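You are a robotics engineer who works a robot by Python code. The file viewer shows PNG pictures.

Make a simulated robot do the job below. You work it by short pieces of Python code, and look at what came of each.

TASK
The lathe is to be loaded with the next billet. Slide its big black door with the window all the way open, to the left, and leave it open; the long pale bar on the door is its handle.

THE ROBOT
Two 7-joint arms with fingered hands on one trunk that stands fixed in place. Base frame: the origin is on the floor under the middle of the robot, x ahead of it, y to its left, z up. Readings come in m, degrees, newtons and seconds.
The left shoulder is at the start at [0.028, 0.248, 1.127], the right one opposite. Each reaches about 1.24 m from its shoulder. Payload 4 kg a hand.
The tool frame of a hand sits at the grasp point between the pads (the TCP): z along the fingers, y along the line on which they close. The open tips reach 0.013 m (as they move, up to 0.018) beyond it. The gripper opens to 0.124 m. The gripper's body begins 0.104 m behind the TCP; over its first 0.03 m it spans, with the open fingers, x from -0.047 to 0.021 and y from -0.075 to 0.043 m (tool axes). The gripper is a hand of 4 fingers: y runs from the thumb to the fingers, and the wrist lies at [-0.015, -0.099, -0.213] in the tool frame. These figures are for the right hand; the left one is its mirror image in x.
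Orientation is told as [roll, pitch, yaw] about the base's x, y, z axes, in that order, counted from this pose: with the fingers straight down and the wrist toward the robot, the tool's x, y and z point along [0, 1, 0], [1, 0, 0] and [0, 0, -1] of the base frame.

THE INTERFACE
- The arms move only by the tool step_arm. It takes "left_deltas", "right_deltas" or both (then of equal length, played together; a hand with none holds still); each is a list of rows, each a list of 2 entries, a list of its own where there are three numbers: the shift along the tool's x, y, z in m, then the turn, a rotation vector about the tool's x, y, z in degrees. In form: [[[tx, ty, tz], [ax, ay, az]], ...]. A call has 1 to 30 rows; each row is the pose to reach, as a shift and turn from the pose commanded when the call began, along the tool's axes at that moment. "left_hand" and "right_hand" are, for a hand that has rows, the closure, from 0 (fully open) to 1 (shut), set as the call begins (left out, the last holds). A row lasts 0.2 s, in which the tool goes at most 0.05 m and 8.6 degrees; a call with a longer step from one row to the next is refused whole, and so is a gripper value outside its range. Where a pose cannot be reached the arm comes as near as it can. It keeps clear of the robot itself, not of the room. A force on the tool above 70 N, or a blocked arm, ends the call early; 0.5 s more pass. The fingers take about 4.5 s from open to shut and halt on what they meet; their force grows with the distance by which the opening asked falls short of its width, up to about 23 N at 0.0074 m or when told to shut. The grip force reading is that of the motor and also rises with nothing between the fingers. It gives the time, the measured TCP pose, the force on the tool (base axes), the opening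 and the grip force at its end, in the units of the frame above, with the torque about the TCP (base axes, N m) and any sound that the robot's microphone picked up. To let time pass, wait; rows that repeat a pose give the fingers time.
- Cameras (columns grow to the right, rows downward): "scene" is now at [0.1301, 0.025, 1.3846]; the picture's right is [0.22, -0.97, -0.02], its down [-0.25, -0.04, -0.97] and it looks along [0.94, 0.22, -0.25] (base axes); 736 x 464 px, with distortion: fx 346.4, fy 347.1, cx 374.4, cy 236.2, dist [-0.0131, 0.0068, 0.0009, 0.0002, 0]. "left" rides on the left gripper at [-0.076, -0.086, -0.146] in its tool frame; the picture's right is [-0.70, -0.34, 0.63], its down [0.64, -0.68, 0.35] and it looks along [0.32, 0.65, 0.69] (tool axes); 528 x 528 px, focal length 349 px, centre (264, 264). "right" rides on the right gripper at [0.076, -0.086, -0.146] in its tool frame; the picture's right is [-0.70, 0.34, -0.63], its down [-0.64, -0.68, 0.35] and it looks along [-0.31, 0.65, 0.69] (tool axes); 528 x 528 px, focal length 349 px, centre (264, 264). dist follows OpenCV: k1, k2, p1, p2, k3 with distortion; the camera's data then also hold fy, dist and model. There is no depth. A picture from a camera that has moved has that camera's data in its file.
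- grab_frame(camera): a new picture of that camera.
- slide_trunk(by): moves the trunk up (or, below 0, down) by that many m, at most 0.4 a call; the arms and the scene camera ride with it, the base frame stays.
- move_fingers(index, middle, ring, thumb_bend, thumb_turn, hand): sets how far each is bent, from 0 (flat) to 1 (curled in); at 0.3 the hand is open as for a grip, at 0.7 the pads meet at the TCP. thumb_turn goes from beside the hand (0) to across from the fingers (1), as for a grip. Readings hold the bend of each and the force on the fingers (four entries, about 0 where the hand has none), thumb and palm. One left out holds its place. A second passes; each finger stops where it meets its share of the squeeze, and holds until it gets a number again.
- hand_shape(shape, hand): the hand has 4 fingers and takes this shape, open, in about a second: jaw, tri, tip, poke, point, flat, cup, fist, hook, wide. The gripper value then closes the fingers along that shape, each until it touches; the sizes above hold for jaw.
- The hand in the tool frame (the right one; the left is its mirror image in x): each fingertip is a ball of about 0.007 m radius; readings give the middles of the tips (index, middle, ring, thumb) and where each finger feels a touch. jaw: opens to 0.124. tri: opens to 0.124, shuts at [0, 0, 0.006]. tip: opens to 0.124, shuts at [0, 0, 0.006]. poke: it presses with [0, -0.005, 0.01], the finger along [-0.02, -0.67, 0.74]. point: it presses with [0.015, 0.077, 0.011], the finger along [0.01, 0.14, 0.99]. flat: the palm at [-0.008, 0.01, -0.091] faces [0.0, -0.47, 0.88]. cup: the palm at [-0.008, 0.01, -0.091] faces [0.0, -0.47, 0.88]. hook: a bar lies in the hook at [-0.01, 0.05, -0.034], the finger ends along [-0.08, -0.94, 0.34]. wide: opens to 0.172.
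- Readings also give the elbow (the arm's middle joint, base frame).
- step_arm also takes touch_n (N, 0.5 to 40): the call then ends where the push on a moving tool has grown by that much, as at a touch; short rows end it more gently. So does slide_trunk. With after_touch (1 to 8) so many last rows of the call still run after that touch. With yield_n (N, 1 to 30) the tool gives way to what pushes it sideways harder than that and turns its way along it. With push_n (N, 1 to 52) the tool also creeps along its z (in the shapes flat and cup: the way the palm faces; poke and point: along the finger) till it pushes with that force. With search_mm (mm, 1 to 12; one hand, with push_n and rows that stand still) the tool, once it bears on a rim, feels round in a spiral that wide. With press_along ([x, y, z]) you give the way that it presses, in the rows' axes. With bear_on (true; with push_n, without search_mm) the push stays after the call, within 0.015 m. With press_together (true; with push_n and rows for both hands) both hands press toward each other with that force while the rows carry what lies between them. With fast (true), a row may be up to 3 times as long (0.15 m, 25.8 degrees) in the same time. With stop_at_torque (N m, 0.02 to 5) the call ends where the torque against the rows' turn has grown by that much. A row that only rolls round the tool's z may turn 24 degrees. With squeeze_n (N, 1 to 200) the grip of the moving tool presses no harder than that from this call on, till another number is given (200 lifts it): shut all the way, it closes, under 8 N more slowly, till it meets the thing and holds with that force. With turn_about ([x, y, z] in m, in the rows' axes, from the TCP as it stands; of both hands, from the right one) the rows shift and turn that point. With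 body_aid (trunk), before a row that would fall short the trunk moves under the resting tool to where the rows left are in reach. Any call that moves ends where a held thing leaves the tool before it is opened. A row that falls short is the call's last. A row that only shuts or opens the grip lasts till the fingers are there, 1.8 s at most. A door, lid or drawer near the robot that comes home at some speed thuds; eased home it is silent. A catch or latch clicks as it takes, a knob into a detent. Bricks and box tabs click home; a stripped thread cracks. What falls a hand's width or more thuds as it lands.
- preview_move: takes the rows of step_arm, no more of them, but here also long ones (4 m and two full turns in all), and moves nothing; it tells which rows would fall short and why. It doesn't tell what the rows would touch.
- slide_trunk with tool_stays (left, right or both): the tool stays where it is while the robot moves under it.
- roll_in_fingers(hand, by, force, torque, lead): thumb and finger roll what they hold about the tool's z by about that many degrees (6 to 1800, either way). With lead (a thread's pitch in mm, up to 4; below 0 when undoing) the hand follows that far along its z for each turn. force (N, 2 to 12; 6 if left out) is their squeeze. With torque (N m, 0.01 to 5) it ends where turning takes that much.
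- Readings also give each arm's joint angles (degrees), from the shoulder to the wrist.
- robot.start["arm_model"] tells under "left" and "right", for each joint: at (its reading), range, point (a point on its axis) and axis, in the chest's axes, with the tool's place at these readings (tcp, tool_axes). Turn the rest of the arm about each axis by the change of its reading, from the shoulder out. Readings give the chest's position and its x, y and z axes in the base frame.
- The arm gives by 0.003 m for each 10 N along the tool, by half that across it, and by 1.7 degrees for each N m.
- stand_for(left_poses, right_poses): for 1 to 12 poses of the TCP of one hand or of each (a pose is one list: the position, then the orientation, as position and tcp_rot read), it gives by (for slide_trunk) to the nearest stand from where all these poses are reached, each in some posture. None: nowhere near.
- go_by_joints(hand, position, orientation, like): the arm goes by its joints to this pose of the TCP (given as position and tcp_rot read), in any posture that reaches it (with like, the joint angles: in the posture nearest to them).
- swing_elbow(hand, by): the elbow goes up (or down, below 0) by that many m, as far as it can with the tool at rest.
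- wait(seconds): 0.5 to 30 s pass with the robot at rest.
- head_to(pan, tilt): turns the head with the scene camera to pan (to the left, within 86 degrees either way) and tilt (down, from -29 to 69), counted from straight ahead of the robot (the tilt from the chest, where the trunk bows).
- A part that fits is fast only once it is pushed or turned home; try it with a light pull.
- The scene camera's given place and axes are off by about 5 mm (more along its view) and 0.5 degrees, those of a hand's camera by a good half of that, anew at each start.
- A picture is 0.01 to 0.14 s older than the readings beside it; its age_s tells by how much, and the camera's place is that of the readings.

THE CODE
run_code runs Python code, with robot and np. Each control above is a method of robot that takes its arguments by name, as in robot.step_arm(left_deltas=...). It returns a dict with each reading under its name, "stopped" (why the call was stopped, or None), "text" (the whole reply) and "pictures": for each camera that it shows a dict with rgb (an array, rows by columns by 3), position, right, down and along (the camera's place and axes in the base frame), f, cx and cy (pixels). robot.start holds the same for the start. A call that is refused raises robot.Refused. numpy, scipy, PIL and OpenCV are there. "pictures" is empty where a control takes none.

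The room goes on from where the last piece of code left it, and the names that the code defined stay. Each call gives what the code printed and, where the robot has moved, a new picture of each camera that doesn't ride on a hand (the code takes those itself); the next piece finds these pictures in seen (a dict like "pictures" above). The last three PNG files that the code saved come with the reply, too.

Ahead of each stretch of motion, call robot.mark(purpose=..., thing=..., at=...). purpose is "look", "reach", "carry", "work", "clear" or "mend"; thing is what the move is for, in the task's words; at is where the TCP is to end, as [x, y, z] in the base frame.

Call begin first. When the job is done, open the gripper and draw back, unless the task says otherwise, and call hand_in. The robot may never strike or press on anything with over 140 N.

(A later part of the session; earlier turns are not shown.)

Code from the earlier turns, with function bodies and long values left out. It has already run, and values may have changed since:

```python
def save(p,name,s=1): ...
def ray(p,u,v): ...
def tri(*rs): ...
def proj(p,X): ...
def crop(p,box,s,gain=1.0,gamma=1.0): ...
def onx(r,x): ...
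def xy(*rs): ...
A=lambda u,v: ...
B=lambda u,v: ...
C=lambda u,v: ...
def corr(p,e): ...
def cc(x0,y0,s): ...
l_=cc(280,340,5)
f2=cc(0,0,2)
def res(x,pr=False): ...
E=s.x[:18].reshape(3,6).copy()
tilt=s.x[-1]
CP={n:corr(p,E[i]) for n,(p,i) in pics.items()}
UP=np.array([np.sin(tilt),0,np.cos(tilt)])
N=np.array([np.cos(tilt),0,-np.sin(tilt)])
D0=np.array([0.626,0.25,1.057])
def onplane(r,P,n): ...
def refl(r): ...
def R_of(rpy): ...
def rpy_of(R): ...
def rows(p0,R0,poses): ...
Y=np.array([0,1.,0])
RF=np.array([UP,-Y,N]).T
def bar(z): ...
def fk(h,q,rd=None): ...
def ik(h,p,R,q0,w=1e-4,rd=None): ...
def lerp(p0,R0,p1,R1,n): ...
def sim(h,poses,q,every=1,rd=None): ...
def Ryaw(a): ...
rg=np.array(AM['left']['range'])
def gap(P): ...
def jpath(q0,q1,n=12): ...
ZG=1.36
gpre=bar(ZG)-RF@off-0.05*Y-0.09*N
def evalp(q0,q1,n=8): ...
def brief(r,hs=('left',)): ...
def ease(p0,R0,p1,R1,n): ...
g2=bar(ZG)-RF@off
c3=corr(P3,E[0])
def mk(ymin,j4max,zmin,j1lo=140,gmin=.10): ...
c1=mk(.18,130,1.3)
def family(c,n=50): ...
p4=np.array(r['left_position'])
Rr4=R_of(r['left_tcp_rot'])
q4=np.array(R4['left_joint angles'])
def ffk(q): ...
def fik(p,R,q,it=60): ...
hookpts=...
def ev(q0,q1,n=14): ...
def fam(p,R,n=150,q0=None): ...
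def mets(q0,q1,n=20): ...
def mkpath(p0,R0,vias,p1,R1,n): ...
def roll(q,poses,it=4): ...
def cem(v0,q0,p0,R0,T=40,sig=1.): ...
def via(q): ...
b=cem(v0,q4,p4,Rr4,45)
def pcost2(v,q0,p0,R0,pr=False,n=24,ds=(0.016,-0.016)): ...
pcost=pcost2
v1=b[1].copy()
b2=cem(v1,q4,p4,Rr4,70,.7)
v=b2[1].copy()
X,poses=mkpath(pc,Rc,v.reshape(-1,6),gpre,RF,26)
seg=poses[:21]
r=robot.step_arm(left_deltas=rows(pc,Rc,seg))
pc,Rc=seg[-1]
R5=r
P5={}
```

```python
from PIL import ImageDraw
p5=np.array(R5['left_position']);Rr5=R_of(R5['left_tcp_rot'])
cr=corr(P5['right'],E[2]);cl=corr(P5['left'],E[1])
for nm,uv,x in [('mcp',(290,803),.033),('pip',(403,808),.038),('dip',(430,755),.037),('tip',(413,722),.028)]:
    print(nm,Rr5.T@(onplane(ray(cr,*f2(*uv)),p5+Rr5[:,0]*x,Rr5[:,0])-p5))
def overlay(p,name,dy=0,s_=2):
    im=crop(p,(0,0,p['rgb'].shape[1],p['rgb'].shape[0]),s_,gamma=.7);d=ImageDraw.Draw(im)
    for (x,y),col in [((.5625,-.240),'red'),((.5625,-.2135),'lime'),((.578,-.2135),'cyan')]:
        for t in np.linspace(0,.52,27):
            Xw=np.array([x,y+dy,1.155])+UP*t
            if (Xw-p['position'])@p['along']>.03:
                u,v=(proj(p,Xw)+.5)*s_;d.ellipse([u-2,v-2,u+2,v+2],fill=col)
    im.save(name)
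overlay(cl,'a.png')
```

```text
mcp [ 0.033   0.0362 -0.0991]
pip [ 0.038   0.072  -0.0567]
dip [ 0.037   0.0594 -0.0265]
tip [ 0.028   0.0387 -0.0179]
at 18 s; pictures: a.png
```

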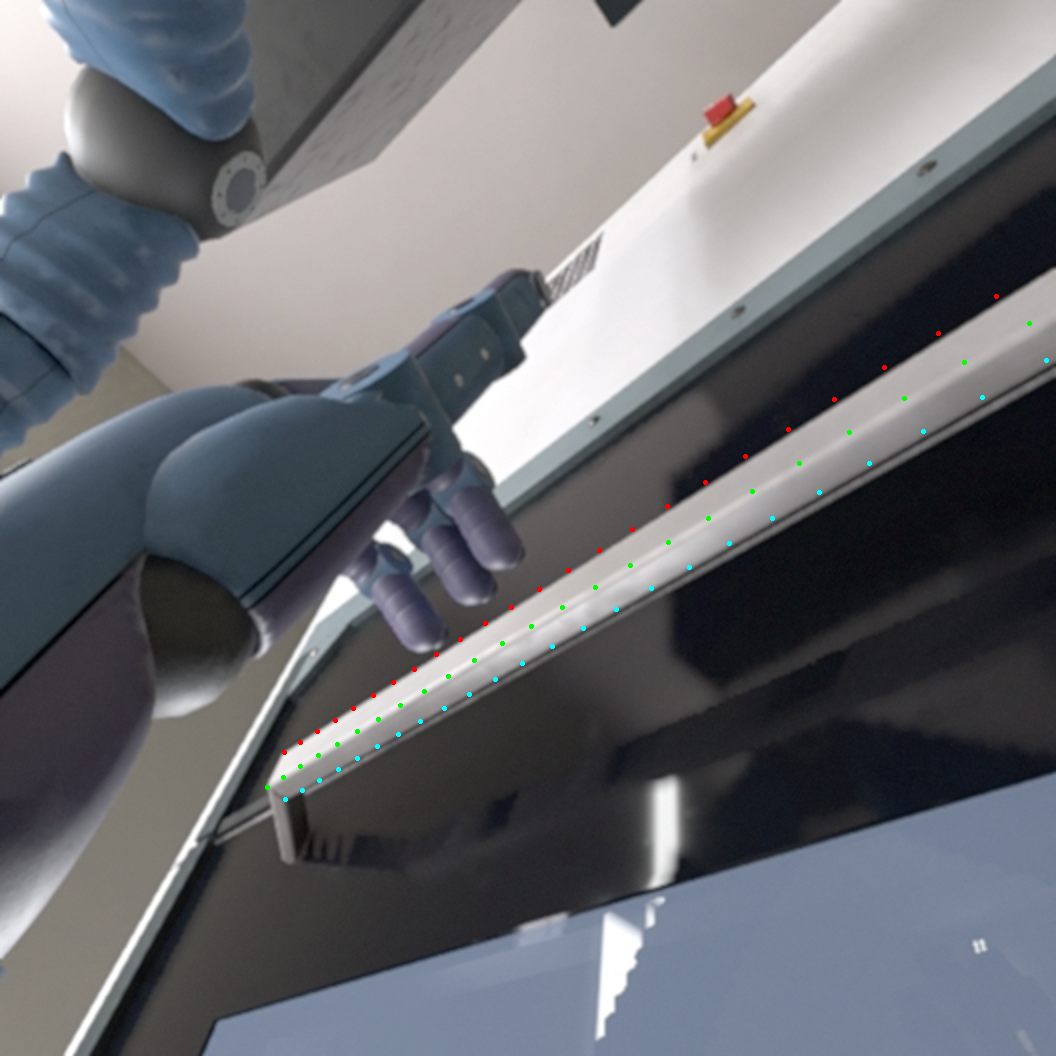

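```python
cs=corr(seen['scene'],E[0])
def tray(c,uv,p,R):
    o,d=ray(c,*uv);return R.T@(o-p),R.T@d
for nm,a,b_1 in [('mcp',(66,222),(482,291)),('ip',(117,262),(524,297)),('tip',(164,289),(550,296)),('idx pip',(192,225),(545,250))]:
    print(nm,tri(tray(c3,a,p4,Rr4),tray(cs,b_1,p5,Rr5)))
for nm,a,b_1 in [('mcp',f2(358,378),(482,291)),('ip',f2(463,305),(524,297)),('tip',f2(520,290),(550,296))]:
    print(nm,tri(tray(cl,a,p5,Rr5),tray(cs,b_1,p5,Rr5)))
# door face beside the handle
print(gap(bar(ZG)), tri(ray(cl,*f2(288,862)),ray(CP['S1'],*f2(700,-10))))
print([gap(onplane(ray(cl,*f2(*uv)),np.array([0,y,0]),Y)) for uv,y in [((286,862),-.2135),((217,1020),-.1156)]])
```

```text
mcp (array([-0.0363,  0.0216, -0.0905]), [0.0007850158726793263, 0.0007850158726793159])
ip (array([-0.0518,  0.0512, -0.0673]), [0.0010062881299942941, 0.0010062881299942952])
tip (array([-0.0585,  0.0711, -0.0464]), [0.0006808210121369515, 0.0006808210121369434])
idx pip (array([-0.0161,  0.0757, -0.0554]), [0.001849608940902312, 0.0018496089409023315])
mcp (array([-0.0341,  0.0215, -0.091 ]), [0.0015487946005807746, 0.0015487946005807525])
ip (array([-0.0496,  0.0514, -0.0677]), [0.0012168198779390546, 0.001216819877939038])
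tip (array([-0.0573,  0.0713, -0.0467]), [0.0005875565090001366, 0.0005875565090001283])
0.06154232345419488 (array([ 0.6637, -0.2164,  1.7274]), [0.007470836844309385, 0.007470836844309371])
[np.float64(0.008753049560183098), np.float64(0.005711675082773167)]
at 18 s; pictures: none, as the robot has not moved
```

```python
bc=np.array([0.5625+0.008+np.tan(tilt)*(ZG-1.155),-0.227,ZG])
gin=bc+0.043*N-0.01*UP;gin[1]=-0.224
seg=[]
rest=poses[21:]
for i,(p,R) in enumerate(rest):
    f=((i+1)/len(rest))**3
    seg.append((p+f*(gin-0.08*N-gpre),R))
seg+=[(gin-d*N,RF) for d in (0.06,0.04,0.022,0.008,0.0)]
robot.mark(purpose="reach",thing="door handle",at=gin.tolist())
r=robot.step_arm(left_deltas=rows(pc,Rc,seg));pc,Rc=seg[-1];R6=r
brief(r);print(pc,rpy_of(Rc),r['left_fingertips'])
print(robot.preview_move(left_deltas=rows(pc,Rc,[(gin+Y*d,RF) for d in np.arange(0.04,1.15,.04)]))['text'])
P6={}
for c in('left','right'): P6[c]=robot.grab_frame(camera=c)['pictures'][c];crop(P6[c],(0,0,528,528),2,gamma=.7).save(c+'.png')
```

```text
t 21.4 stopped None
left [('position', [0.6273, -0.2256, 1.3458]), ('tcp_rot', [85.7, -0.1, -90.0]), ('contact_force', [0.5, 0.0, 0.1]), ('moment', [-0.03, 0.0, -0.04]), ('joint angles', [135.5, 15.3, -96.5, 116.3, 33.8, -57.7, 14.3]), ('elbow', [0.4213, 0.3477, 1.4524]), ('bend', [0.57, 0.51, 0.56, 1.0, 0.14]), ('finger forces', [0.1, 0.0, 0.0, 0.1, 0.0, 0.0])]
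left joints allow a turn about the tool's z of [150.0, -150.0]
[ 0.6277 -0.224   1.3469] [ 85.7931   0.     -90.    ] [[-0.007, 0.0367, -0.0172], [0.0096, 0.0425, -0.0097], [0.0281, 0.036, -0.0156], [-0.0574, 0.0686, -0.0468]]
every row is in reach
left fingertips at the last pose, as now bent (base frame): [[0.61, 0.858, 1.341], [0.619, 0.854, 1.358], [0.614, 0.86, 1.376], [0.577, 0.827, 1.294]]
at 21 s; pictures: scene, left.png, right.png
```

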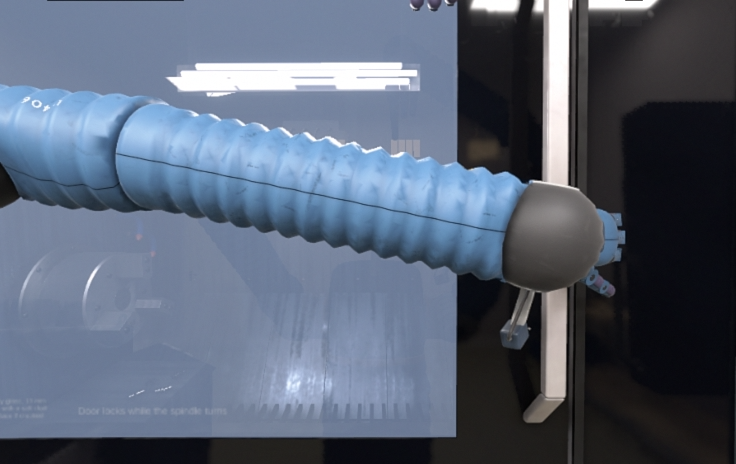

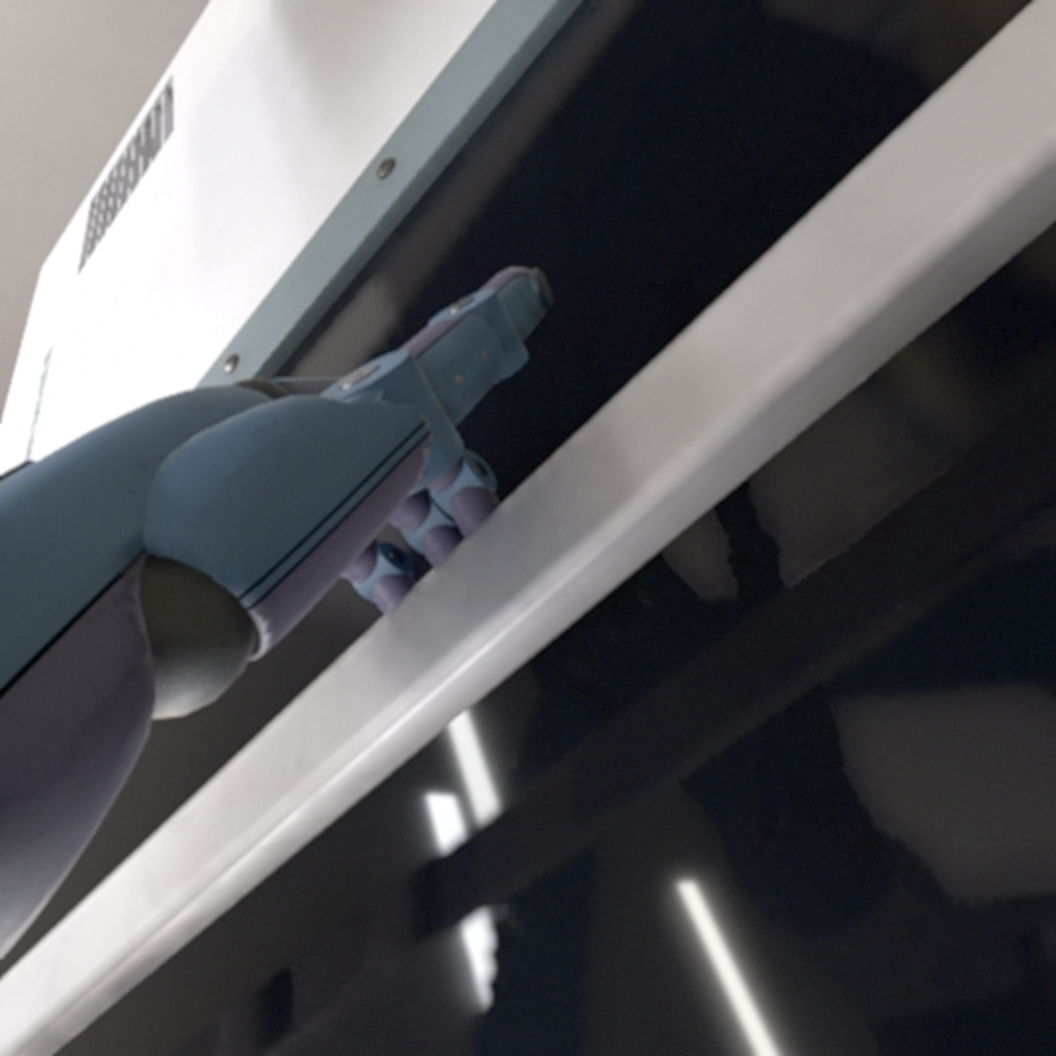

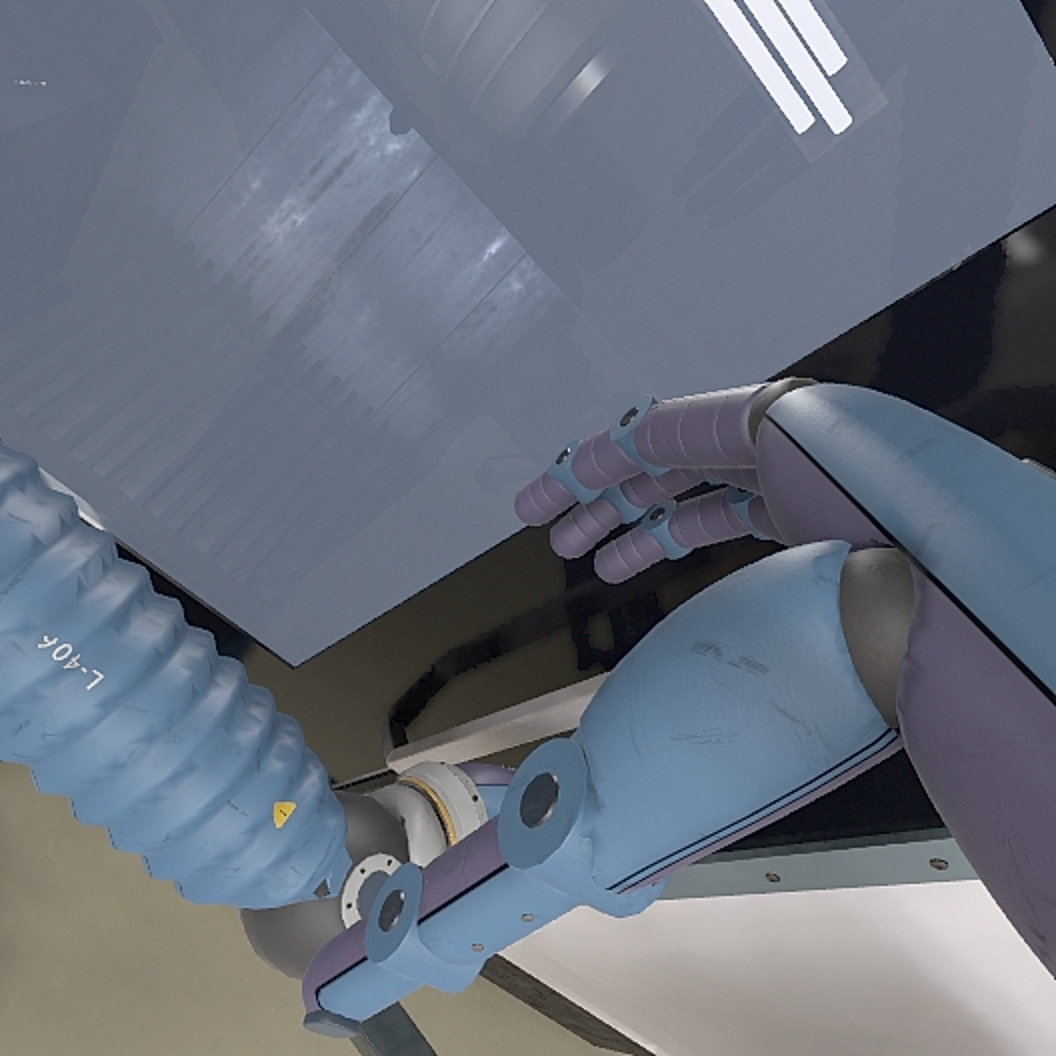

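```python
def gy(y):
    p=gin.copy();p[1]=y;p[0]+=0.004*(y+0.224);return p
seg=[(gy(y),RF) for y in np.linspace(-0.224,-0.134,10)[1:]]
robot.mark(purpose="work",thing="door, by its handle",at=seg[-1][0].tolist())
r=robot.step_arm(left_deltas=rows(pc,Rc,seg),touch_n=35);R7=r
if r['stopped'] is None: pc,Rc=seg[-1]
brief(r);print(pc,r['left_fingertips'],[ (k,r[k]) for k in r if 'touch' in k])
P7={}
for c in('left',): P7[c]=robot.grab_frame(camera=c)['pictures'][c];crop(P7[c],(0,0,528,528),2,gamma=.7).save(c+'.png')
```

```text
t 25.5 stopped None
left [('position', [0.6267, -0.1382, 1.3452]), ('tcp_rot', [85.2, -0.3, -89.2]), ('contact_force', [-2.1, -17.6, 1.2]), ('moment', [-0.07, 0.39, 0.52]), ('joint angles', [136.2, 25.6, -97.3, 123.5, 34.7, -55.7, 12.9]), ('elbow', [0.3948, 0.4388, 1.4426]), ('bend', [0.56, 0.51, 0.56, 1.0, 0.13]), ('finger forces', [4.4, 0.0, 8.6, 0.0, 7.5, 0.0])]
left joints allow a turn about the tool's z of [220.0, -170.0]
[ 0.6281 -0.134   1.3469] [[-0.007, 0.0392, -0.0175], [0.0096, 0.0425, -0.0097], [0.028, 0.0373, -0.016], [-0.0582, 0.0681, -0.0469]] [('left_touch', [[-0.0089, 0.0563, -0.0308], None, [0.03, 0.0562, -0.031], [-0.0542, 0.0551, -0.0475]])]
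at 26 s; pictures: scene, left.png
```

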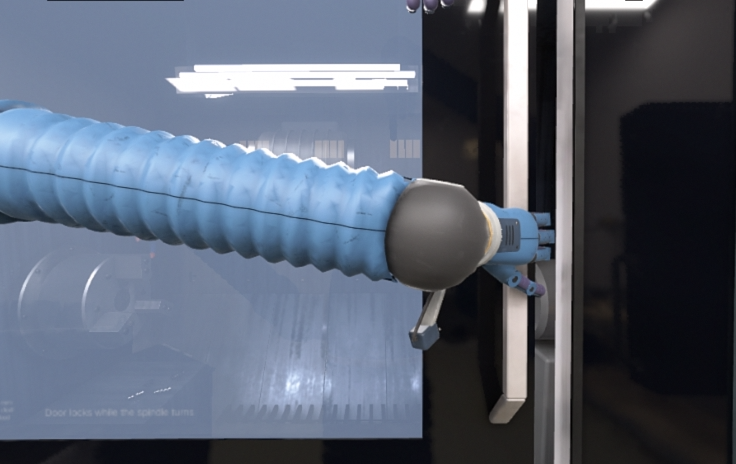

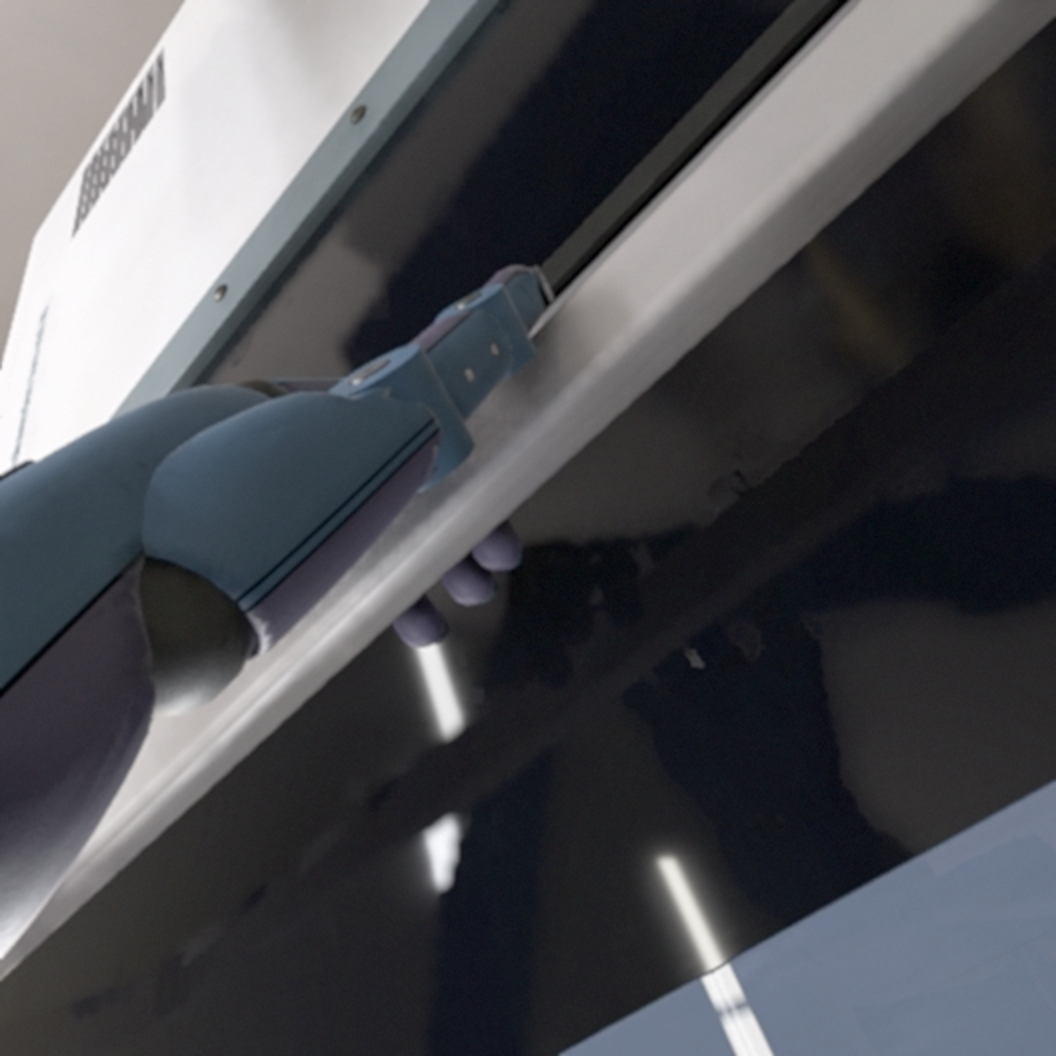

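```python
def prof(n,ramp=4):
    w=np.ones(n);k=np.arange(1,ramp+1)/(ramp+1);w[:ramp]=k;w[-ramp:]=k[::-1];return np.cumsum(w)/w.sum()
y0=pc[1];seg=[(gy(y0+(0.38-y0)*t),RF) for t in prof(28)]
robot.mark(purpose="work",thing="door, by its handle",at=seg[-1][0].tolist())
r=robot.step_arm(left_deltas=rows(pc,Rc,seg));R8=r
if r['stopped'] is None: pc,Rc=seg[-1]
brief(r);print(pc,r['left_fingertips'],r.get('left_touch'))
print(robot.preview_move(left_deltas=rows(pc,Rc,[(gy(y),RF) for y in np.arange(0.4,0.92,.02)]))['text'])
P8={}
for c in('left',): P8[c]=robot.grab_frame(camera=c)['pictures'][c];crop(P8[c],(0,0,528,528),1.5,gamma=.7).save(c+'.png')
```

```text
t 31.7 stopped None
left [('position', [0.6266, 0.3767, 1.3462]), ('tcp_rot', [85.0, -0.2, -90.0]), ('contact_force', [-7.2, -12.9, 0.5]), ('moment', [-0.13, 0.45, 0.17]), ('joint angles', [149.1, 85.3, -111.3, 126.7, 96.0, -28.1, -70.4]), ('elbow', [0.0854, 0.7621, 1.1804]), ('bend', [0.58, 0.51, 0.57, 0.99, 0.14]), ('finger forces', [2.6, 0.0, 5.3, 0.0, 10.7, 0.1])]
left joints allow a turn about the tool's z of [180.0, -20.0]
[0.6301 0.38   1.3469] [[-0.0069, 0.0364, -0.0171], [0.0096, 0.0425, -0.0097], [0.0272, 0.0352, -0.0159], [-0.0573, 0.0677, -0.0463]] [[-0.0095, 0.0541, -0.0308], None, [0.0285, 0.0535, -0.032], [-0.054, 0.0537, -0.0476]]
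every row is in reach
left fingertips at the last pose, as now bent (base frame): [[0.615, 0.863, 1.341], [0.624, 0.858, 1.358], [0.618, 0.865, 1.375], [0.581, 0.832, 1.294]]
at 32 s; pictures: scene, left.png
```

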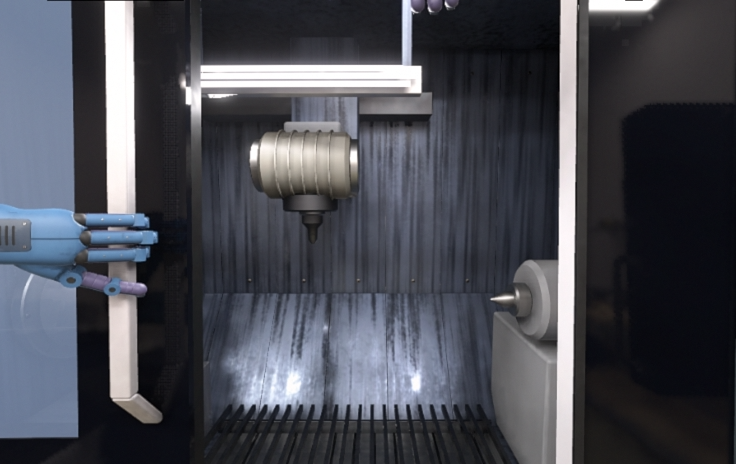

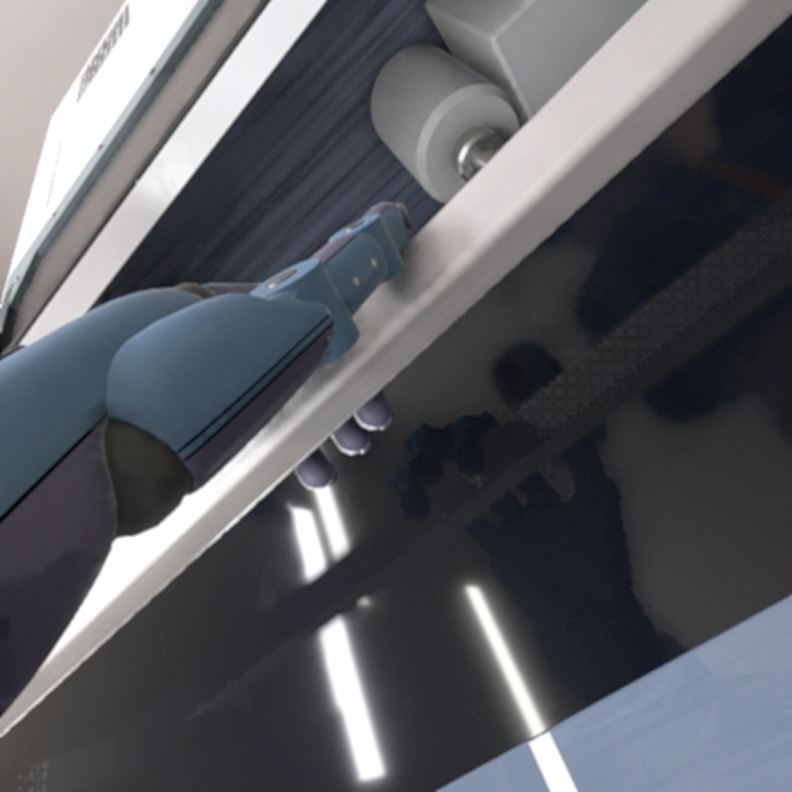

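```python
robot.mark(purpose="look",thing="end of the door's run",at=pc.tolist())
r=robot.head_to(pan=35,tilt=8);brief(r)
P9=robot.grab_frame(camera='scene')['pictures']['scene'];crop(P9,(0,0,736,464),2,gamma=.7).save('s.png')
```

```text
t 33.1 stopped None
left [('position', [0.6277, 0.3779, 1.3457]), ('tcp_rot', [85.2, -0.1, -90.1]), ('contact_force', [-6.3, -12.9, 1.5]), ('moment', [-0.05, 0.38, 0.14]), ('joint angles', [149.0, 85.4, -111.3, 126.7, 96.0, -27.9, -70.8]), ('elbow', [0.0854, 0.7621, 1.1804]), ('bend', [0.57, 0.51, 0.56, 1.0, 0.14]), ('finger forces', [2.4, 0.1, 4.8, 0.2, 9.0, 0.0])]
at 33 s; pictures: scene, s.png
```

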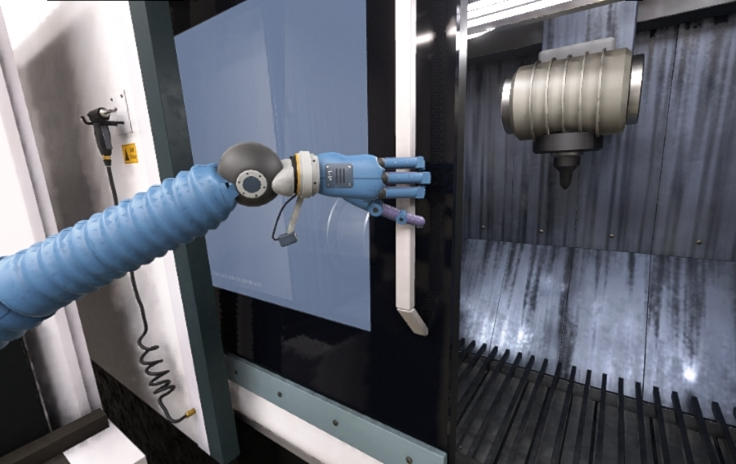

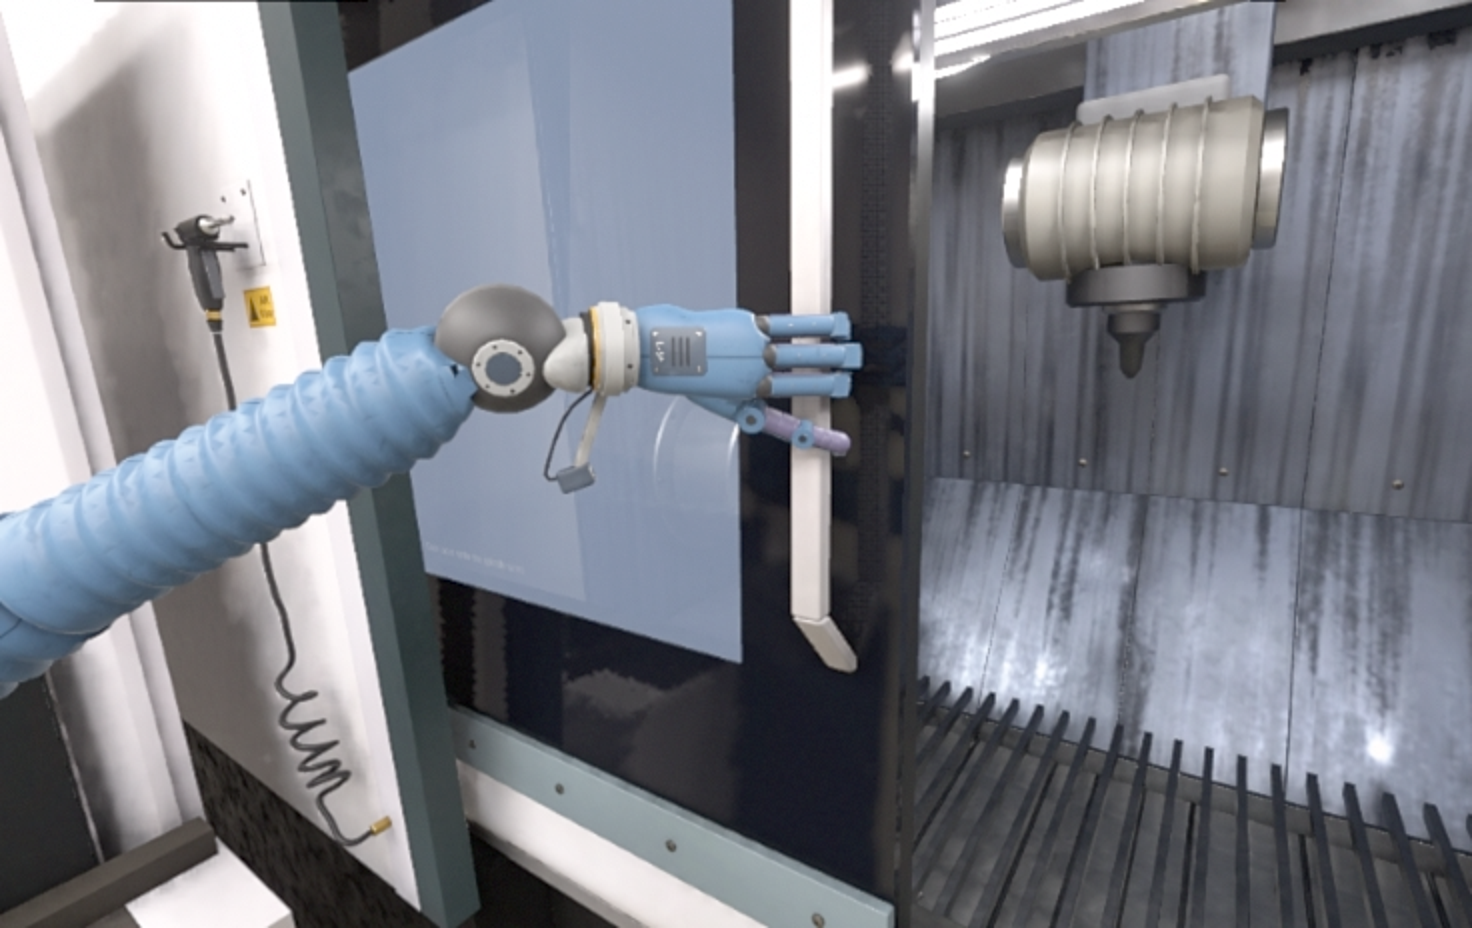

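```python
piv=np.array([0,0.054,-0.039])
def hp(y,a,x=0.6272):
    g=np.array([x,y,gin[2]]);R=Ryaw(a);return g+RF@piv-R@piv,R
seg=[hp(0.38+0.20*t,8*t,0.6301-0.0029*min(1,3*t)) for t in prof(16,3)]
seg2=[hp(0.58+0.22*t,8+4*t) for t in np.linspace(0,1,23)[1:]]
pv=robot.preview_move(left_deltas=rows(pc,Rc,seg[1::2]+seg2))['text'];print(pv);assert 'every row' in pv
robot.mark(purpose="work",thing="door, by its handle",at=seg2[-1][0].tolist())
r=robot.step_arm(left_deltas=rows(pc,Rc,seg));brief(r);print(r.get('left_touch'))
F=np.array(r['left_contact_force'])
if r['stopped'] is None:
    pc,Rc=seg[-1]
    if np.linalg.norm(F)<25:
        r=robot.step_arm(left_deltas=rows(pc,Rc,seg2),touch_n=16);brief(r);print(r.get('left_touch'),r['left_fingertips'])
        if r['stopped'] is None: pc,Rc=seg2[-1]
R9=r
P9={}
for c in('scene','left'): P9[c]=robot.grab_frame(camera=c)['pictures'][c];crop(P9[c],(0,0)+P9[c]['rgb'].shape[1::-1],2 if c=='scene' else 1.5,gamma=.7).save(c+'.png')
```

```text
every row is in reach
left fingertips at the last pose, as now bent (base frame): [[0.606, 0.766, 1.342], [0.616, 0.764, 1.358], [0.609, 0.768, 1.376], [0.579, 0.728, 1.296]]
t 36.8 stopped None
left [('position', [0.6186, 0.5843, 1.3481]), ('tcp_rot', [85.3, 0.5, -81.3]), ('contact_force', [1.4, -12.7, 1.6]), ('moment', [-0.09, 0.36, 0.39]), ('joint angles', [147.0, 96.5, -104.9, 115.2, 110.1, -39.5, -94.1]), ('elbow', [0.0236, 0.7698, 1.0984]), ('bend', [0.58, 0.51, 0.57, 0.98, 0.14]), ('finger forces', [4.0, 0.0, 7.5, 0.0, 4.6, 0.0])]
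left joints allow a turn about the tool's z of [140.0, -40.0]
[[-0.0091, 0.0547, -0.0312], None, [0.0292, 0.0555, -0.032], [-0.0553, 0.0524, -0.0482]]
t 46.1 stopped None
left [('position', [0.6155, 0.8049, 1.3482]), ('tcp_rot', [85.3, 1.1, -77.6]), ('contact_force', [1.0, -14.5, 2.1]), ('moment', [-0.03, 0.42, 0.38]), ('joint angles', [147.7, 98.0, -104.1, 91.8, 125.9, -52.0, -120.4]), ('elbow', [0.014, 0.7688, 1.0922]), ('bend', [0.57, 0.51, 0.57, 1.0, 0.14]), ('finger forces', [5.0, 0.1, 8.3, 0.1, 4.9, 0.0])]
left joints allow a turn about the tool's z of [100.0, -110.0]
[[-0.0098, 0.0563, -0.0314], None, [0.0297, 0.0556, -0.0322], [-0.0536, 0.0519, -0.0496]] [[-0.007, 0.0376, -0.0173], [0.0096, 0.0425, -0.0097], [0.0284, 0.0362, -0.0162], [-0.058, 0.0673, -0.0471]]
at 46 s; pictures: scene, scene.png, left.png
```

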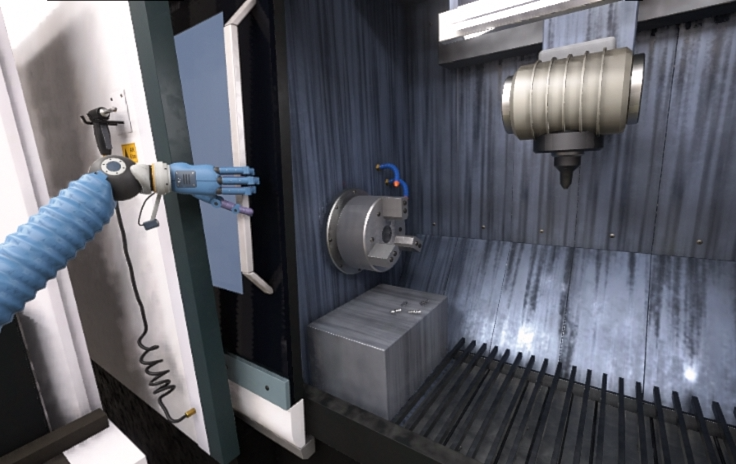

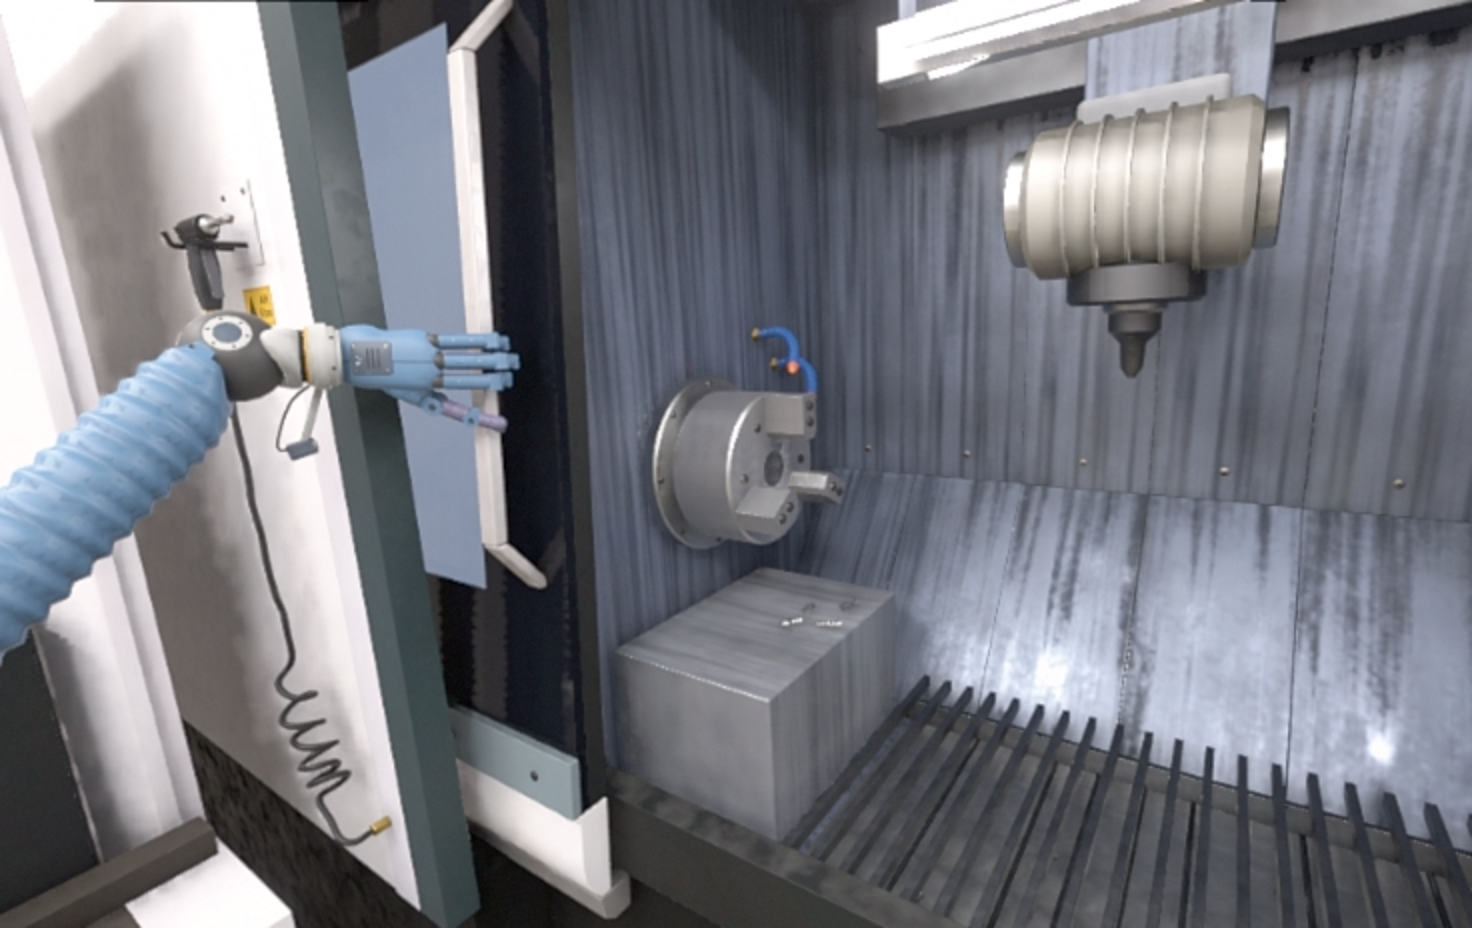

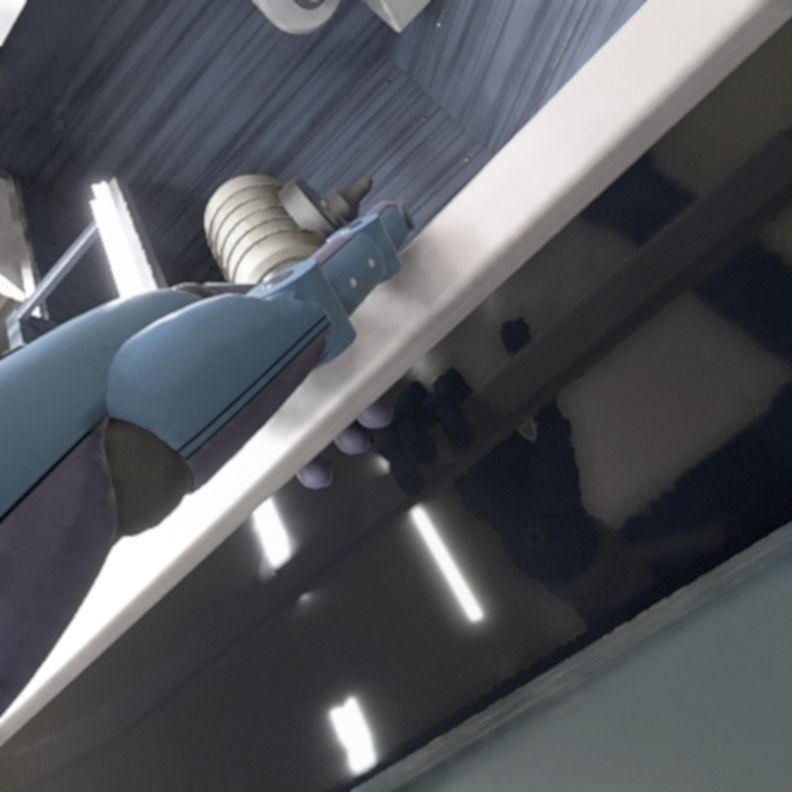

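```python
cs9=corr(P9['scene'],E[0]);cl9=corr(P9['left'],E[1]);f15=cc(0,0,1.5)
print('back edge',xy(ray(cl9,*f15(352,790)),ray(cl9,*f15(790,522)),ray(cs9,*f2(350,75)),ray(cs9,*f2(425,570)),ray(CP['L'],*l_(2,830)),ray(CP['L'],*l_(220,785))))
print('front edge',xy(ray(cs9,*f2(445,925)),ray(cs9,*f2(290,5)),ray(CP['L'],*l_(508,845)),ray(CP['L'],*l_(240,935))))
print('chamfer',xy(ray(cs9,*f2(418,905)),ray(cs9,*f2(258,5)),ray(CP['L'],*l_(385,903)),ray(CP['L'],*l_(285,935))))
outl=[]
for uv in [(55,660),(105,660),(118,683),(150,684),(180,700),(205,735),(250,760),(292,780)]:
    outl.append(Rr5.T@(onplane(ray(cr,*f2(*uv)),p5+Rr5[:,0]*.012,Rr5[:,0])-p5))
outl=np.array(outl+[[-.076,-.086,-.146]]);print(outl)
for y,a in [(.8,12),(.84,17),(.87,22),(.9,26)]:
    p,R=hp(y,a);print(y,a,(p+outl@R.T)[:,:2].round(3).tolist())
print('door edge',onplane(ray(cs9,*f2(572,500)),D0,N),'sill corner',[onx(ray(cs9,*f2(610,770)),x) for x in(.66,.7)])
```

```text
back edge (array([0.5455, 0.8629]), [-0.0007, -0.0006, 0.0013, 0.0034, -0.0027, -0.0015])
front edge (array([0.4999, 0.8759]), [0.0012, -0.0011, 0.0005, -0.0006])
chamfer (array([0.5021, 0.9485]), [0.0008, -0.0008, 0.0007, -0.0007])
[[ 0.012  -0.0882 -0.1452]
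 [ 0.012  -0.0777 -0.1272]
 [ 0.012  -0.0637 -0.1278]
 [ 0.012  -0.0559 -0.116 ]
 [ 0.012  -0.0411 -0.1083]
 [ 0.012  -0.0186 -0.1075]
 [ 0.012   0.0046 -0.0963]
 [ 0.012   0.0253 -0.0846]
 [-0.076  -0.086  -0.146 ]]
0.8 12 [[0.456, 0.863], [0.476, 0.857], [0.478, 0.843], [0.491, 0.837], [0.502, 0.825], [0.507, 0.803], [0.523, 0.782], [0.539, 0.765], [0.449, 0.861]]
0.84 17 [[0.446, 0.891], [0.467, 0.886], [0.47, 0.873], [0.484, 0.869], [0.495, 0.857], [0.503, 0.835], [0.52, 0.817], [0.537, 0.8], [0.44, 0.889]]
0.87 22 [[0.438, 0.908], [0.458, 0.905], [0.463, 0.892], [0.477, 0.889], [0.49, 0.878], [0.499, 0.858], [0.518, 0.84], [0.536, 0.826], [0.431, 0.906]]
0.9 26 [[0.432, 0.927], [0.453, 0.926], [0.458, 0.913], [0.472, 0.911], [0.485, 0.901], [0.496, 0.881], [0.516, 0.865], [0.536, 0.852], [0.426, 0.925]]
door edge [0.6363 0.6914 1.1969] sill corner [array([0.66  , 0.7034, 0.8236]), array([0.7   , 0.7505, 0.7819])]
at 46 s; pictures: none, as the robot has not moved
```

```python
seg3=[hp(0.80+0.06*t,12+10*t) for t in np.linspace(0,1,13)[1:]]
robot.mark(purpose="work",thing="door, by its handle, to its stop",at=seg3[-1][0].tolist())
r=robot.step_arm(left_deltas=rows(pc,Rc,seg3),touch_n=15);brief(r);print(r.get('left_touch'),r['left_fingertips'])
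if r['stopped'] is None: pc,Rc=seg3[-1]
R10=r
pm=np.array(r['left_position']);Rmm=R_of(r['left_tcp_rot']);print('pivot',pm+Rmm@piv,(pm+outl@Rmm.T)[:,:2].round(3).tolist())
P10={}
for c in('scene','left'): P10[c]=robot.grab_frame(camera=c)['pictures'][c];crop(P10[c],(0,0)+P10[c]['rgb'].shape[1::-1],2 if c=='scene' else 1.5,gamma=.7).save(c+'.png')
```

```text
t 48.8 stopped stopped in row 10 (left hand): the force on the tool changed by as much as was asked; the commanded pose now lies on the row's line, as far along as the tool got
left [('position', [0.6098, 0.8436, 1.347]), ('tcp_rot', [85.1, 1.6, -70.4]), ('contact_force', [2.6, -12.9, 0.8]), ('moment', [0.05, 0.2, 0.36]), ('joint angles', [145.2, 98.5, -101.0, 91.7, 117.9, -49.7, -115.1]), ('elbow', [0.0056, 0.7662, 1.0892]), ('bend', [0.59, 0.51, 0.58, 1.0, 0.13]), ('finger forces', [4.9, 0.0, 6.3, 0.0, 2.6, 0.0])]
left joints allow a turn about the tool's z of [110.0, -120.0]
stopped in row 10 (left hand) the force on the tool changed by as much as was asked; the commanded pose now lies on the row's line, as far along as the tool got
[[-0.0086, 0.0555, -0.0353], None, [0.0297, 0.0561, -0.0355], [-0.0516, 0.0499, -0.0506]] [[-0.0072, 0.0355, -0.0171], [0.0096, 0.0425, -0.0097], [0.0268, 0.0333, -0.0161], [-0.0585, 0.0683, -0.0474]]
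pivot [0.5913 0.7796 1.3488] [[0.445, 0.878], [0.466, 0.874], [0.47, 0.861], [0.483, 0.857], [0.496, 0.846], [0.504, 0.825], [0.522, 0.807], [0.54, 0.791], [0.437, 0.875]]
at 49 s; pictures: scene, scene.png, left.png
```

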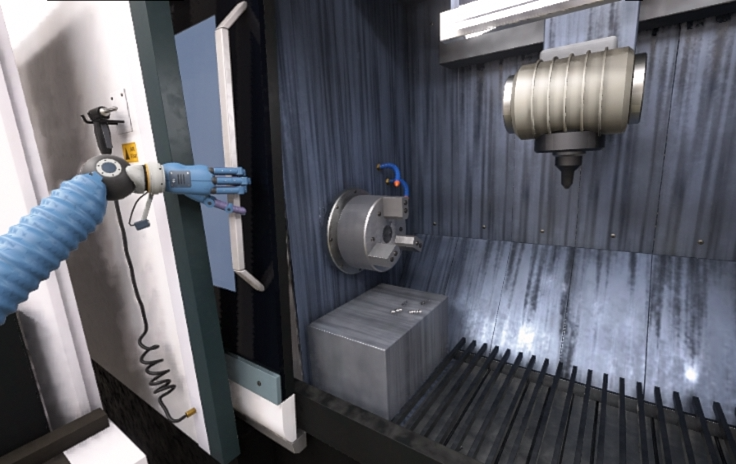

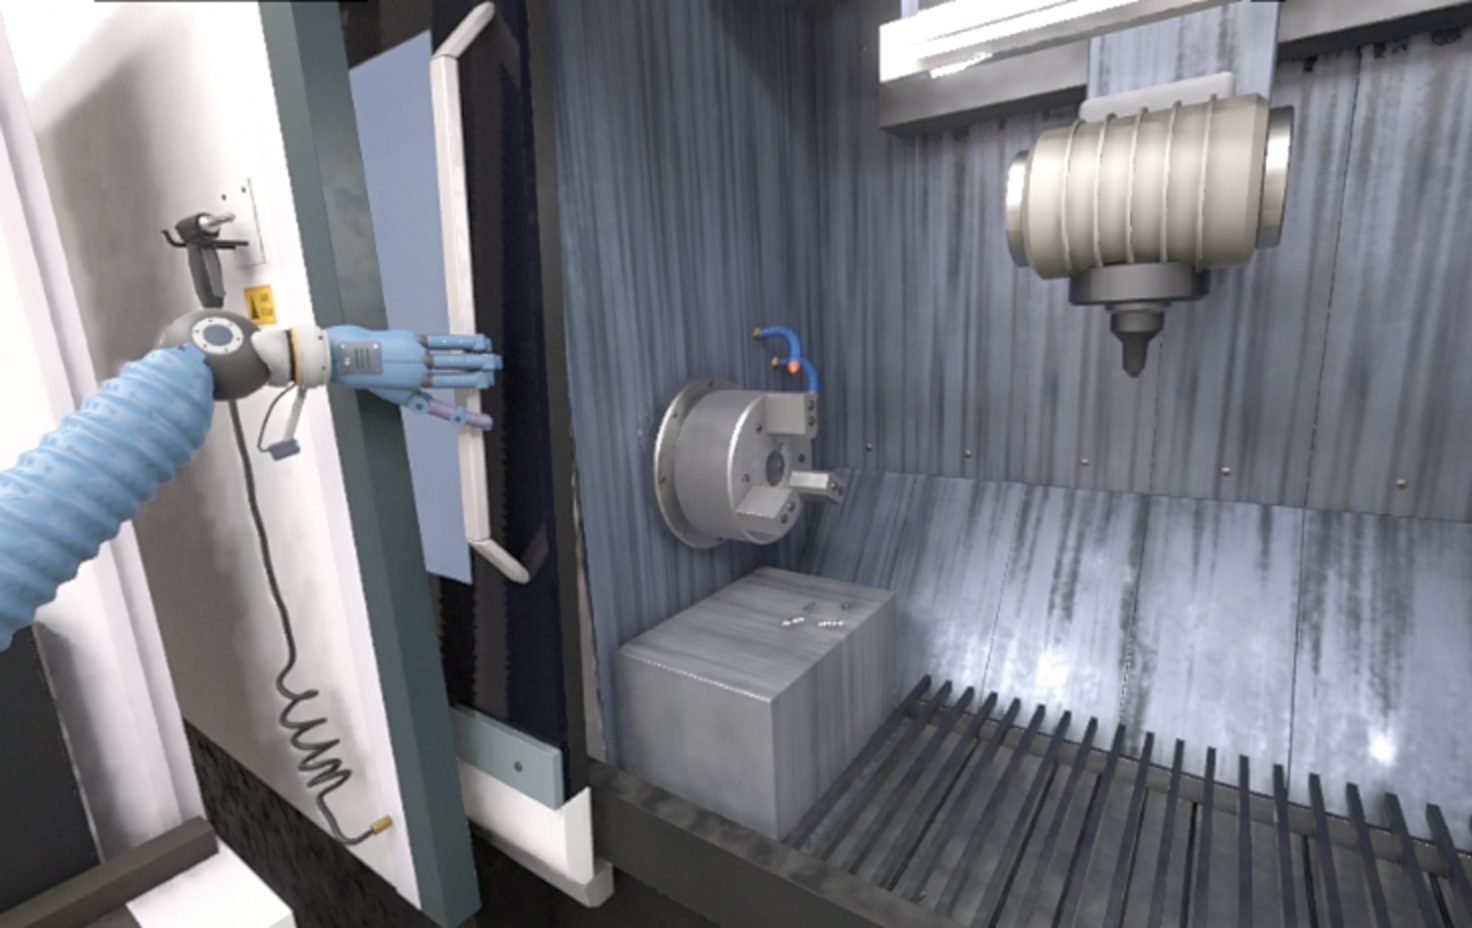

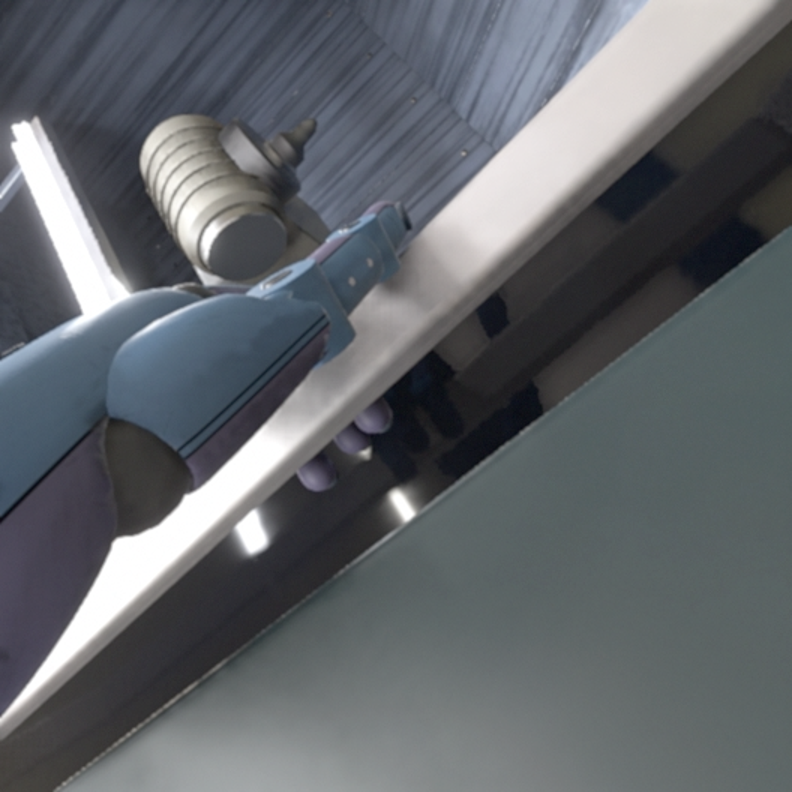

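```python
seg4=[(pm+Y*d,Rmm) for d in (.002,.004,.006,.007,.007,.007)]
robot.mark(purpose="work",thing="door, pressed home at its stop",at=seg4[-1][0].tolist())
r=robot.step_arm(left_deltas=rows(pm,Rmm,seg4),touch_n=32);brief(r);print(r.get('left_touch'),r['left_fingertips'])
R11=r
pm2=np.array(r['left_position']);Rm2=R_of(r['left_tcp_rot']);print('pivot',pm2+Rm2@piv)
for rr,p_,R_ in((R10,pm,Rmm),(R11,pm2,Rm2)): print([(p_+R_@np.array(t)).round(4) for t in rr['left_touch'] if t])
P11=robot.grab_frame(camera='scene')['pictures']['scene']
def screw(p,guess=(258.5,383)):
    a=np.asarray(p['rgb']).astype(float).mean(2);u,v=int(guess[0]),int(guess[1]);w=a[v-5:v+6,u-5:u+6];w=np.maximum(np.median(w)-w-8,0)
    vv,uu=np.mgrid[v-5:v+6,u-5:u+6];c=((w*uu).sum()/w.sum(),(w*vv).sum()/w.sum());return np.round(c,2),onx(ray(corr(p,E[0]),*c),0.599)
print(screw(P10['scene']),screw(P11))
```

```text
t 50.5 stopped None
left [('position', [0.6104, 0.8442, 1.3483]), ('tcp_rot', [85.2, 1.4, -70.5]), ('contact_force', [-2.6, -21.2, -4.6]), ('moment', [-0.26, 0.26, 0.41]), ('joint angles', [145.0, 98.5, -101.0, 91.2, 118.5, -49.5, -115.8]), ('elbow', [0.0056, 0.7662, 1.0892]), ('bend', [0.57, 0.51, 0.56, 1.0, 0.13]), ('finger forces', [3.1, 0.0, 5.0, 0.0, 14.8, 0.0])]
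left joints allow a turn about the tool's z of [110.0, -120.0]
[[-0.0096, 0.0571, -0.0361], None, [0.031, 0.0567, -0.0366], [-0.0524, 0.0517, -0.0516]] [[-0.0076, 0.0375, -0.0168], [0.0096, 0.0425, -0.0097], [0.0277, 0.0365, -0.0157], [-0.0578, 0.0692, -0.0477]]
pivot [0.5918 0.7803 1.3502]
[array([0.5945, 0.7794, 1.3399]), array([0.598 , 0.7789, 1.378 ]), array([0.5744, 0.7795, 1.2985])]
[array([0.5947, 0.7783, 1.3404]), array([0.5977, 0.7787, 1.3809]), array([0.5747, 0.778 , 1.2992])]
(array([258.58, 383.06]), array([0.599 , 0.8161, 0.8235])) (array([258.19, 383.23]), array([0.599 , 0.8159, 0.8237]))
at 51 s; pictures: scene
```

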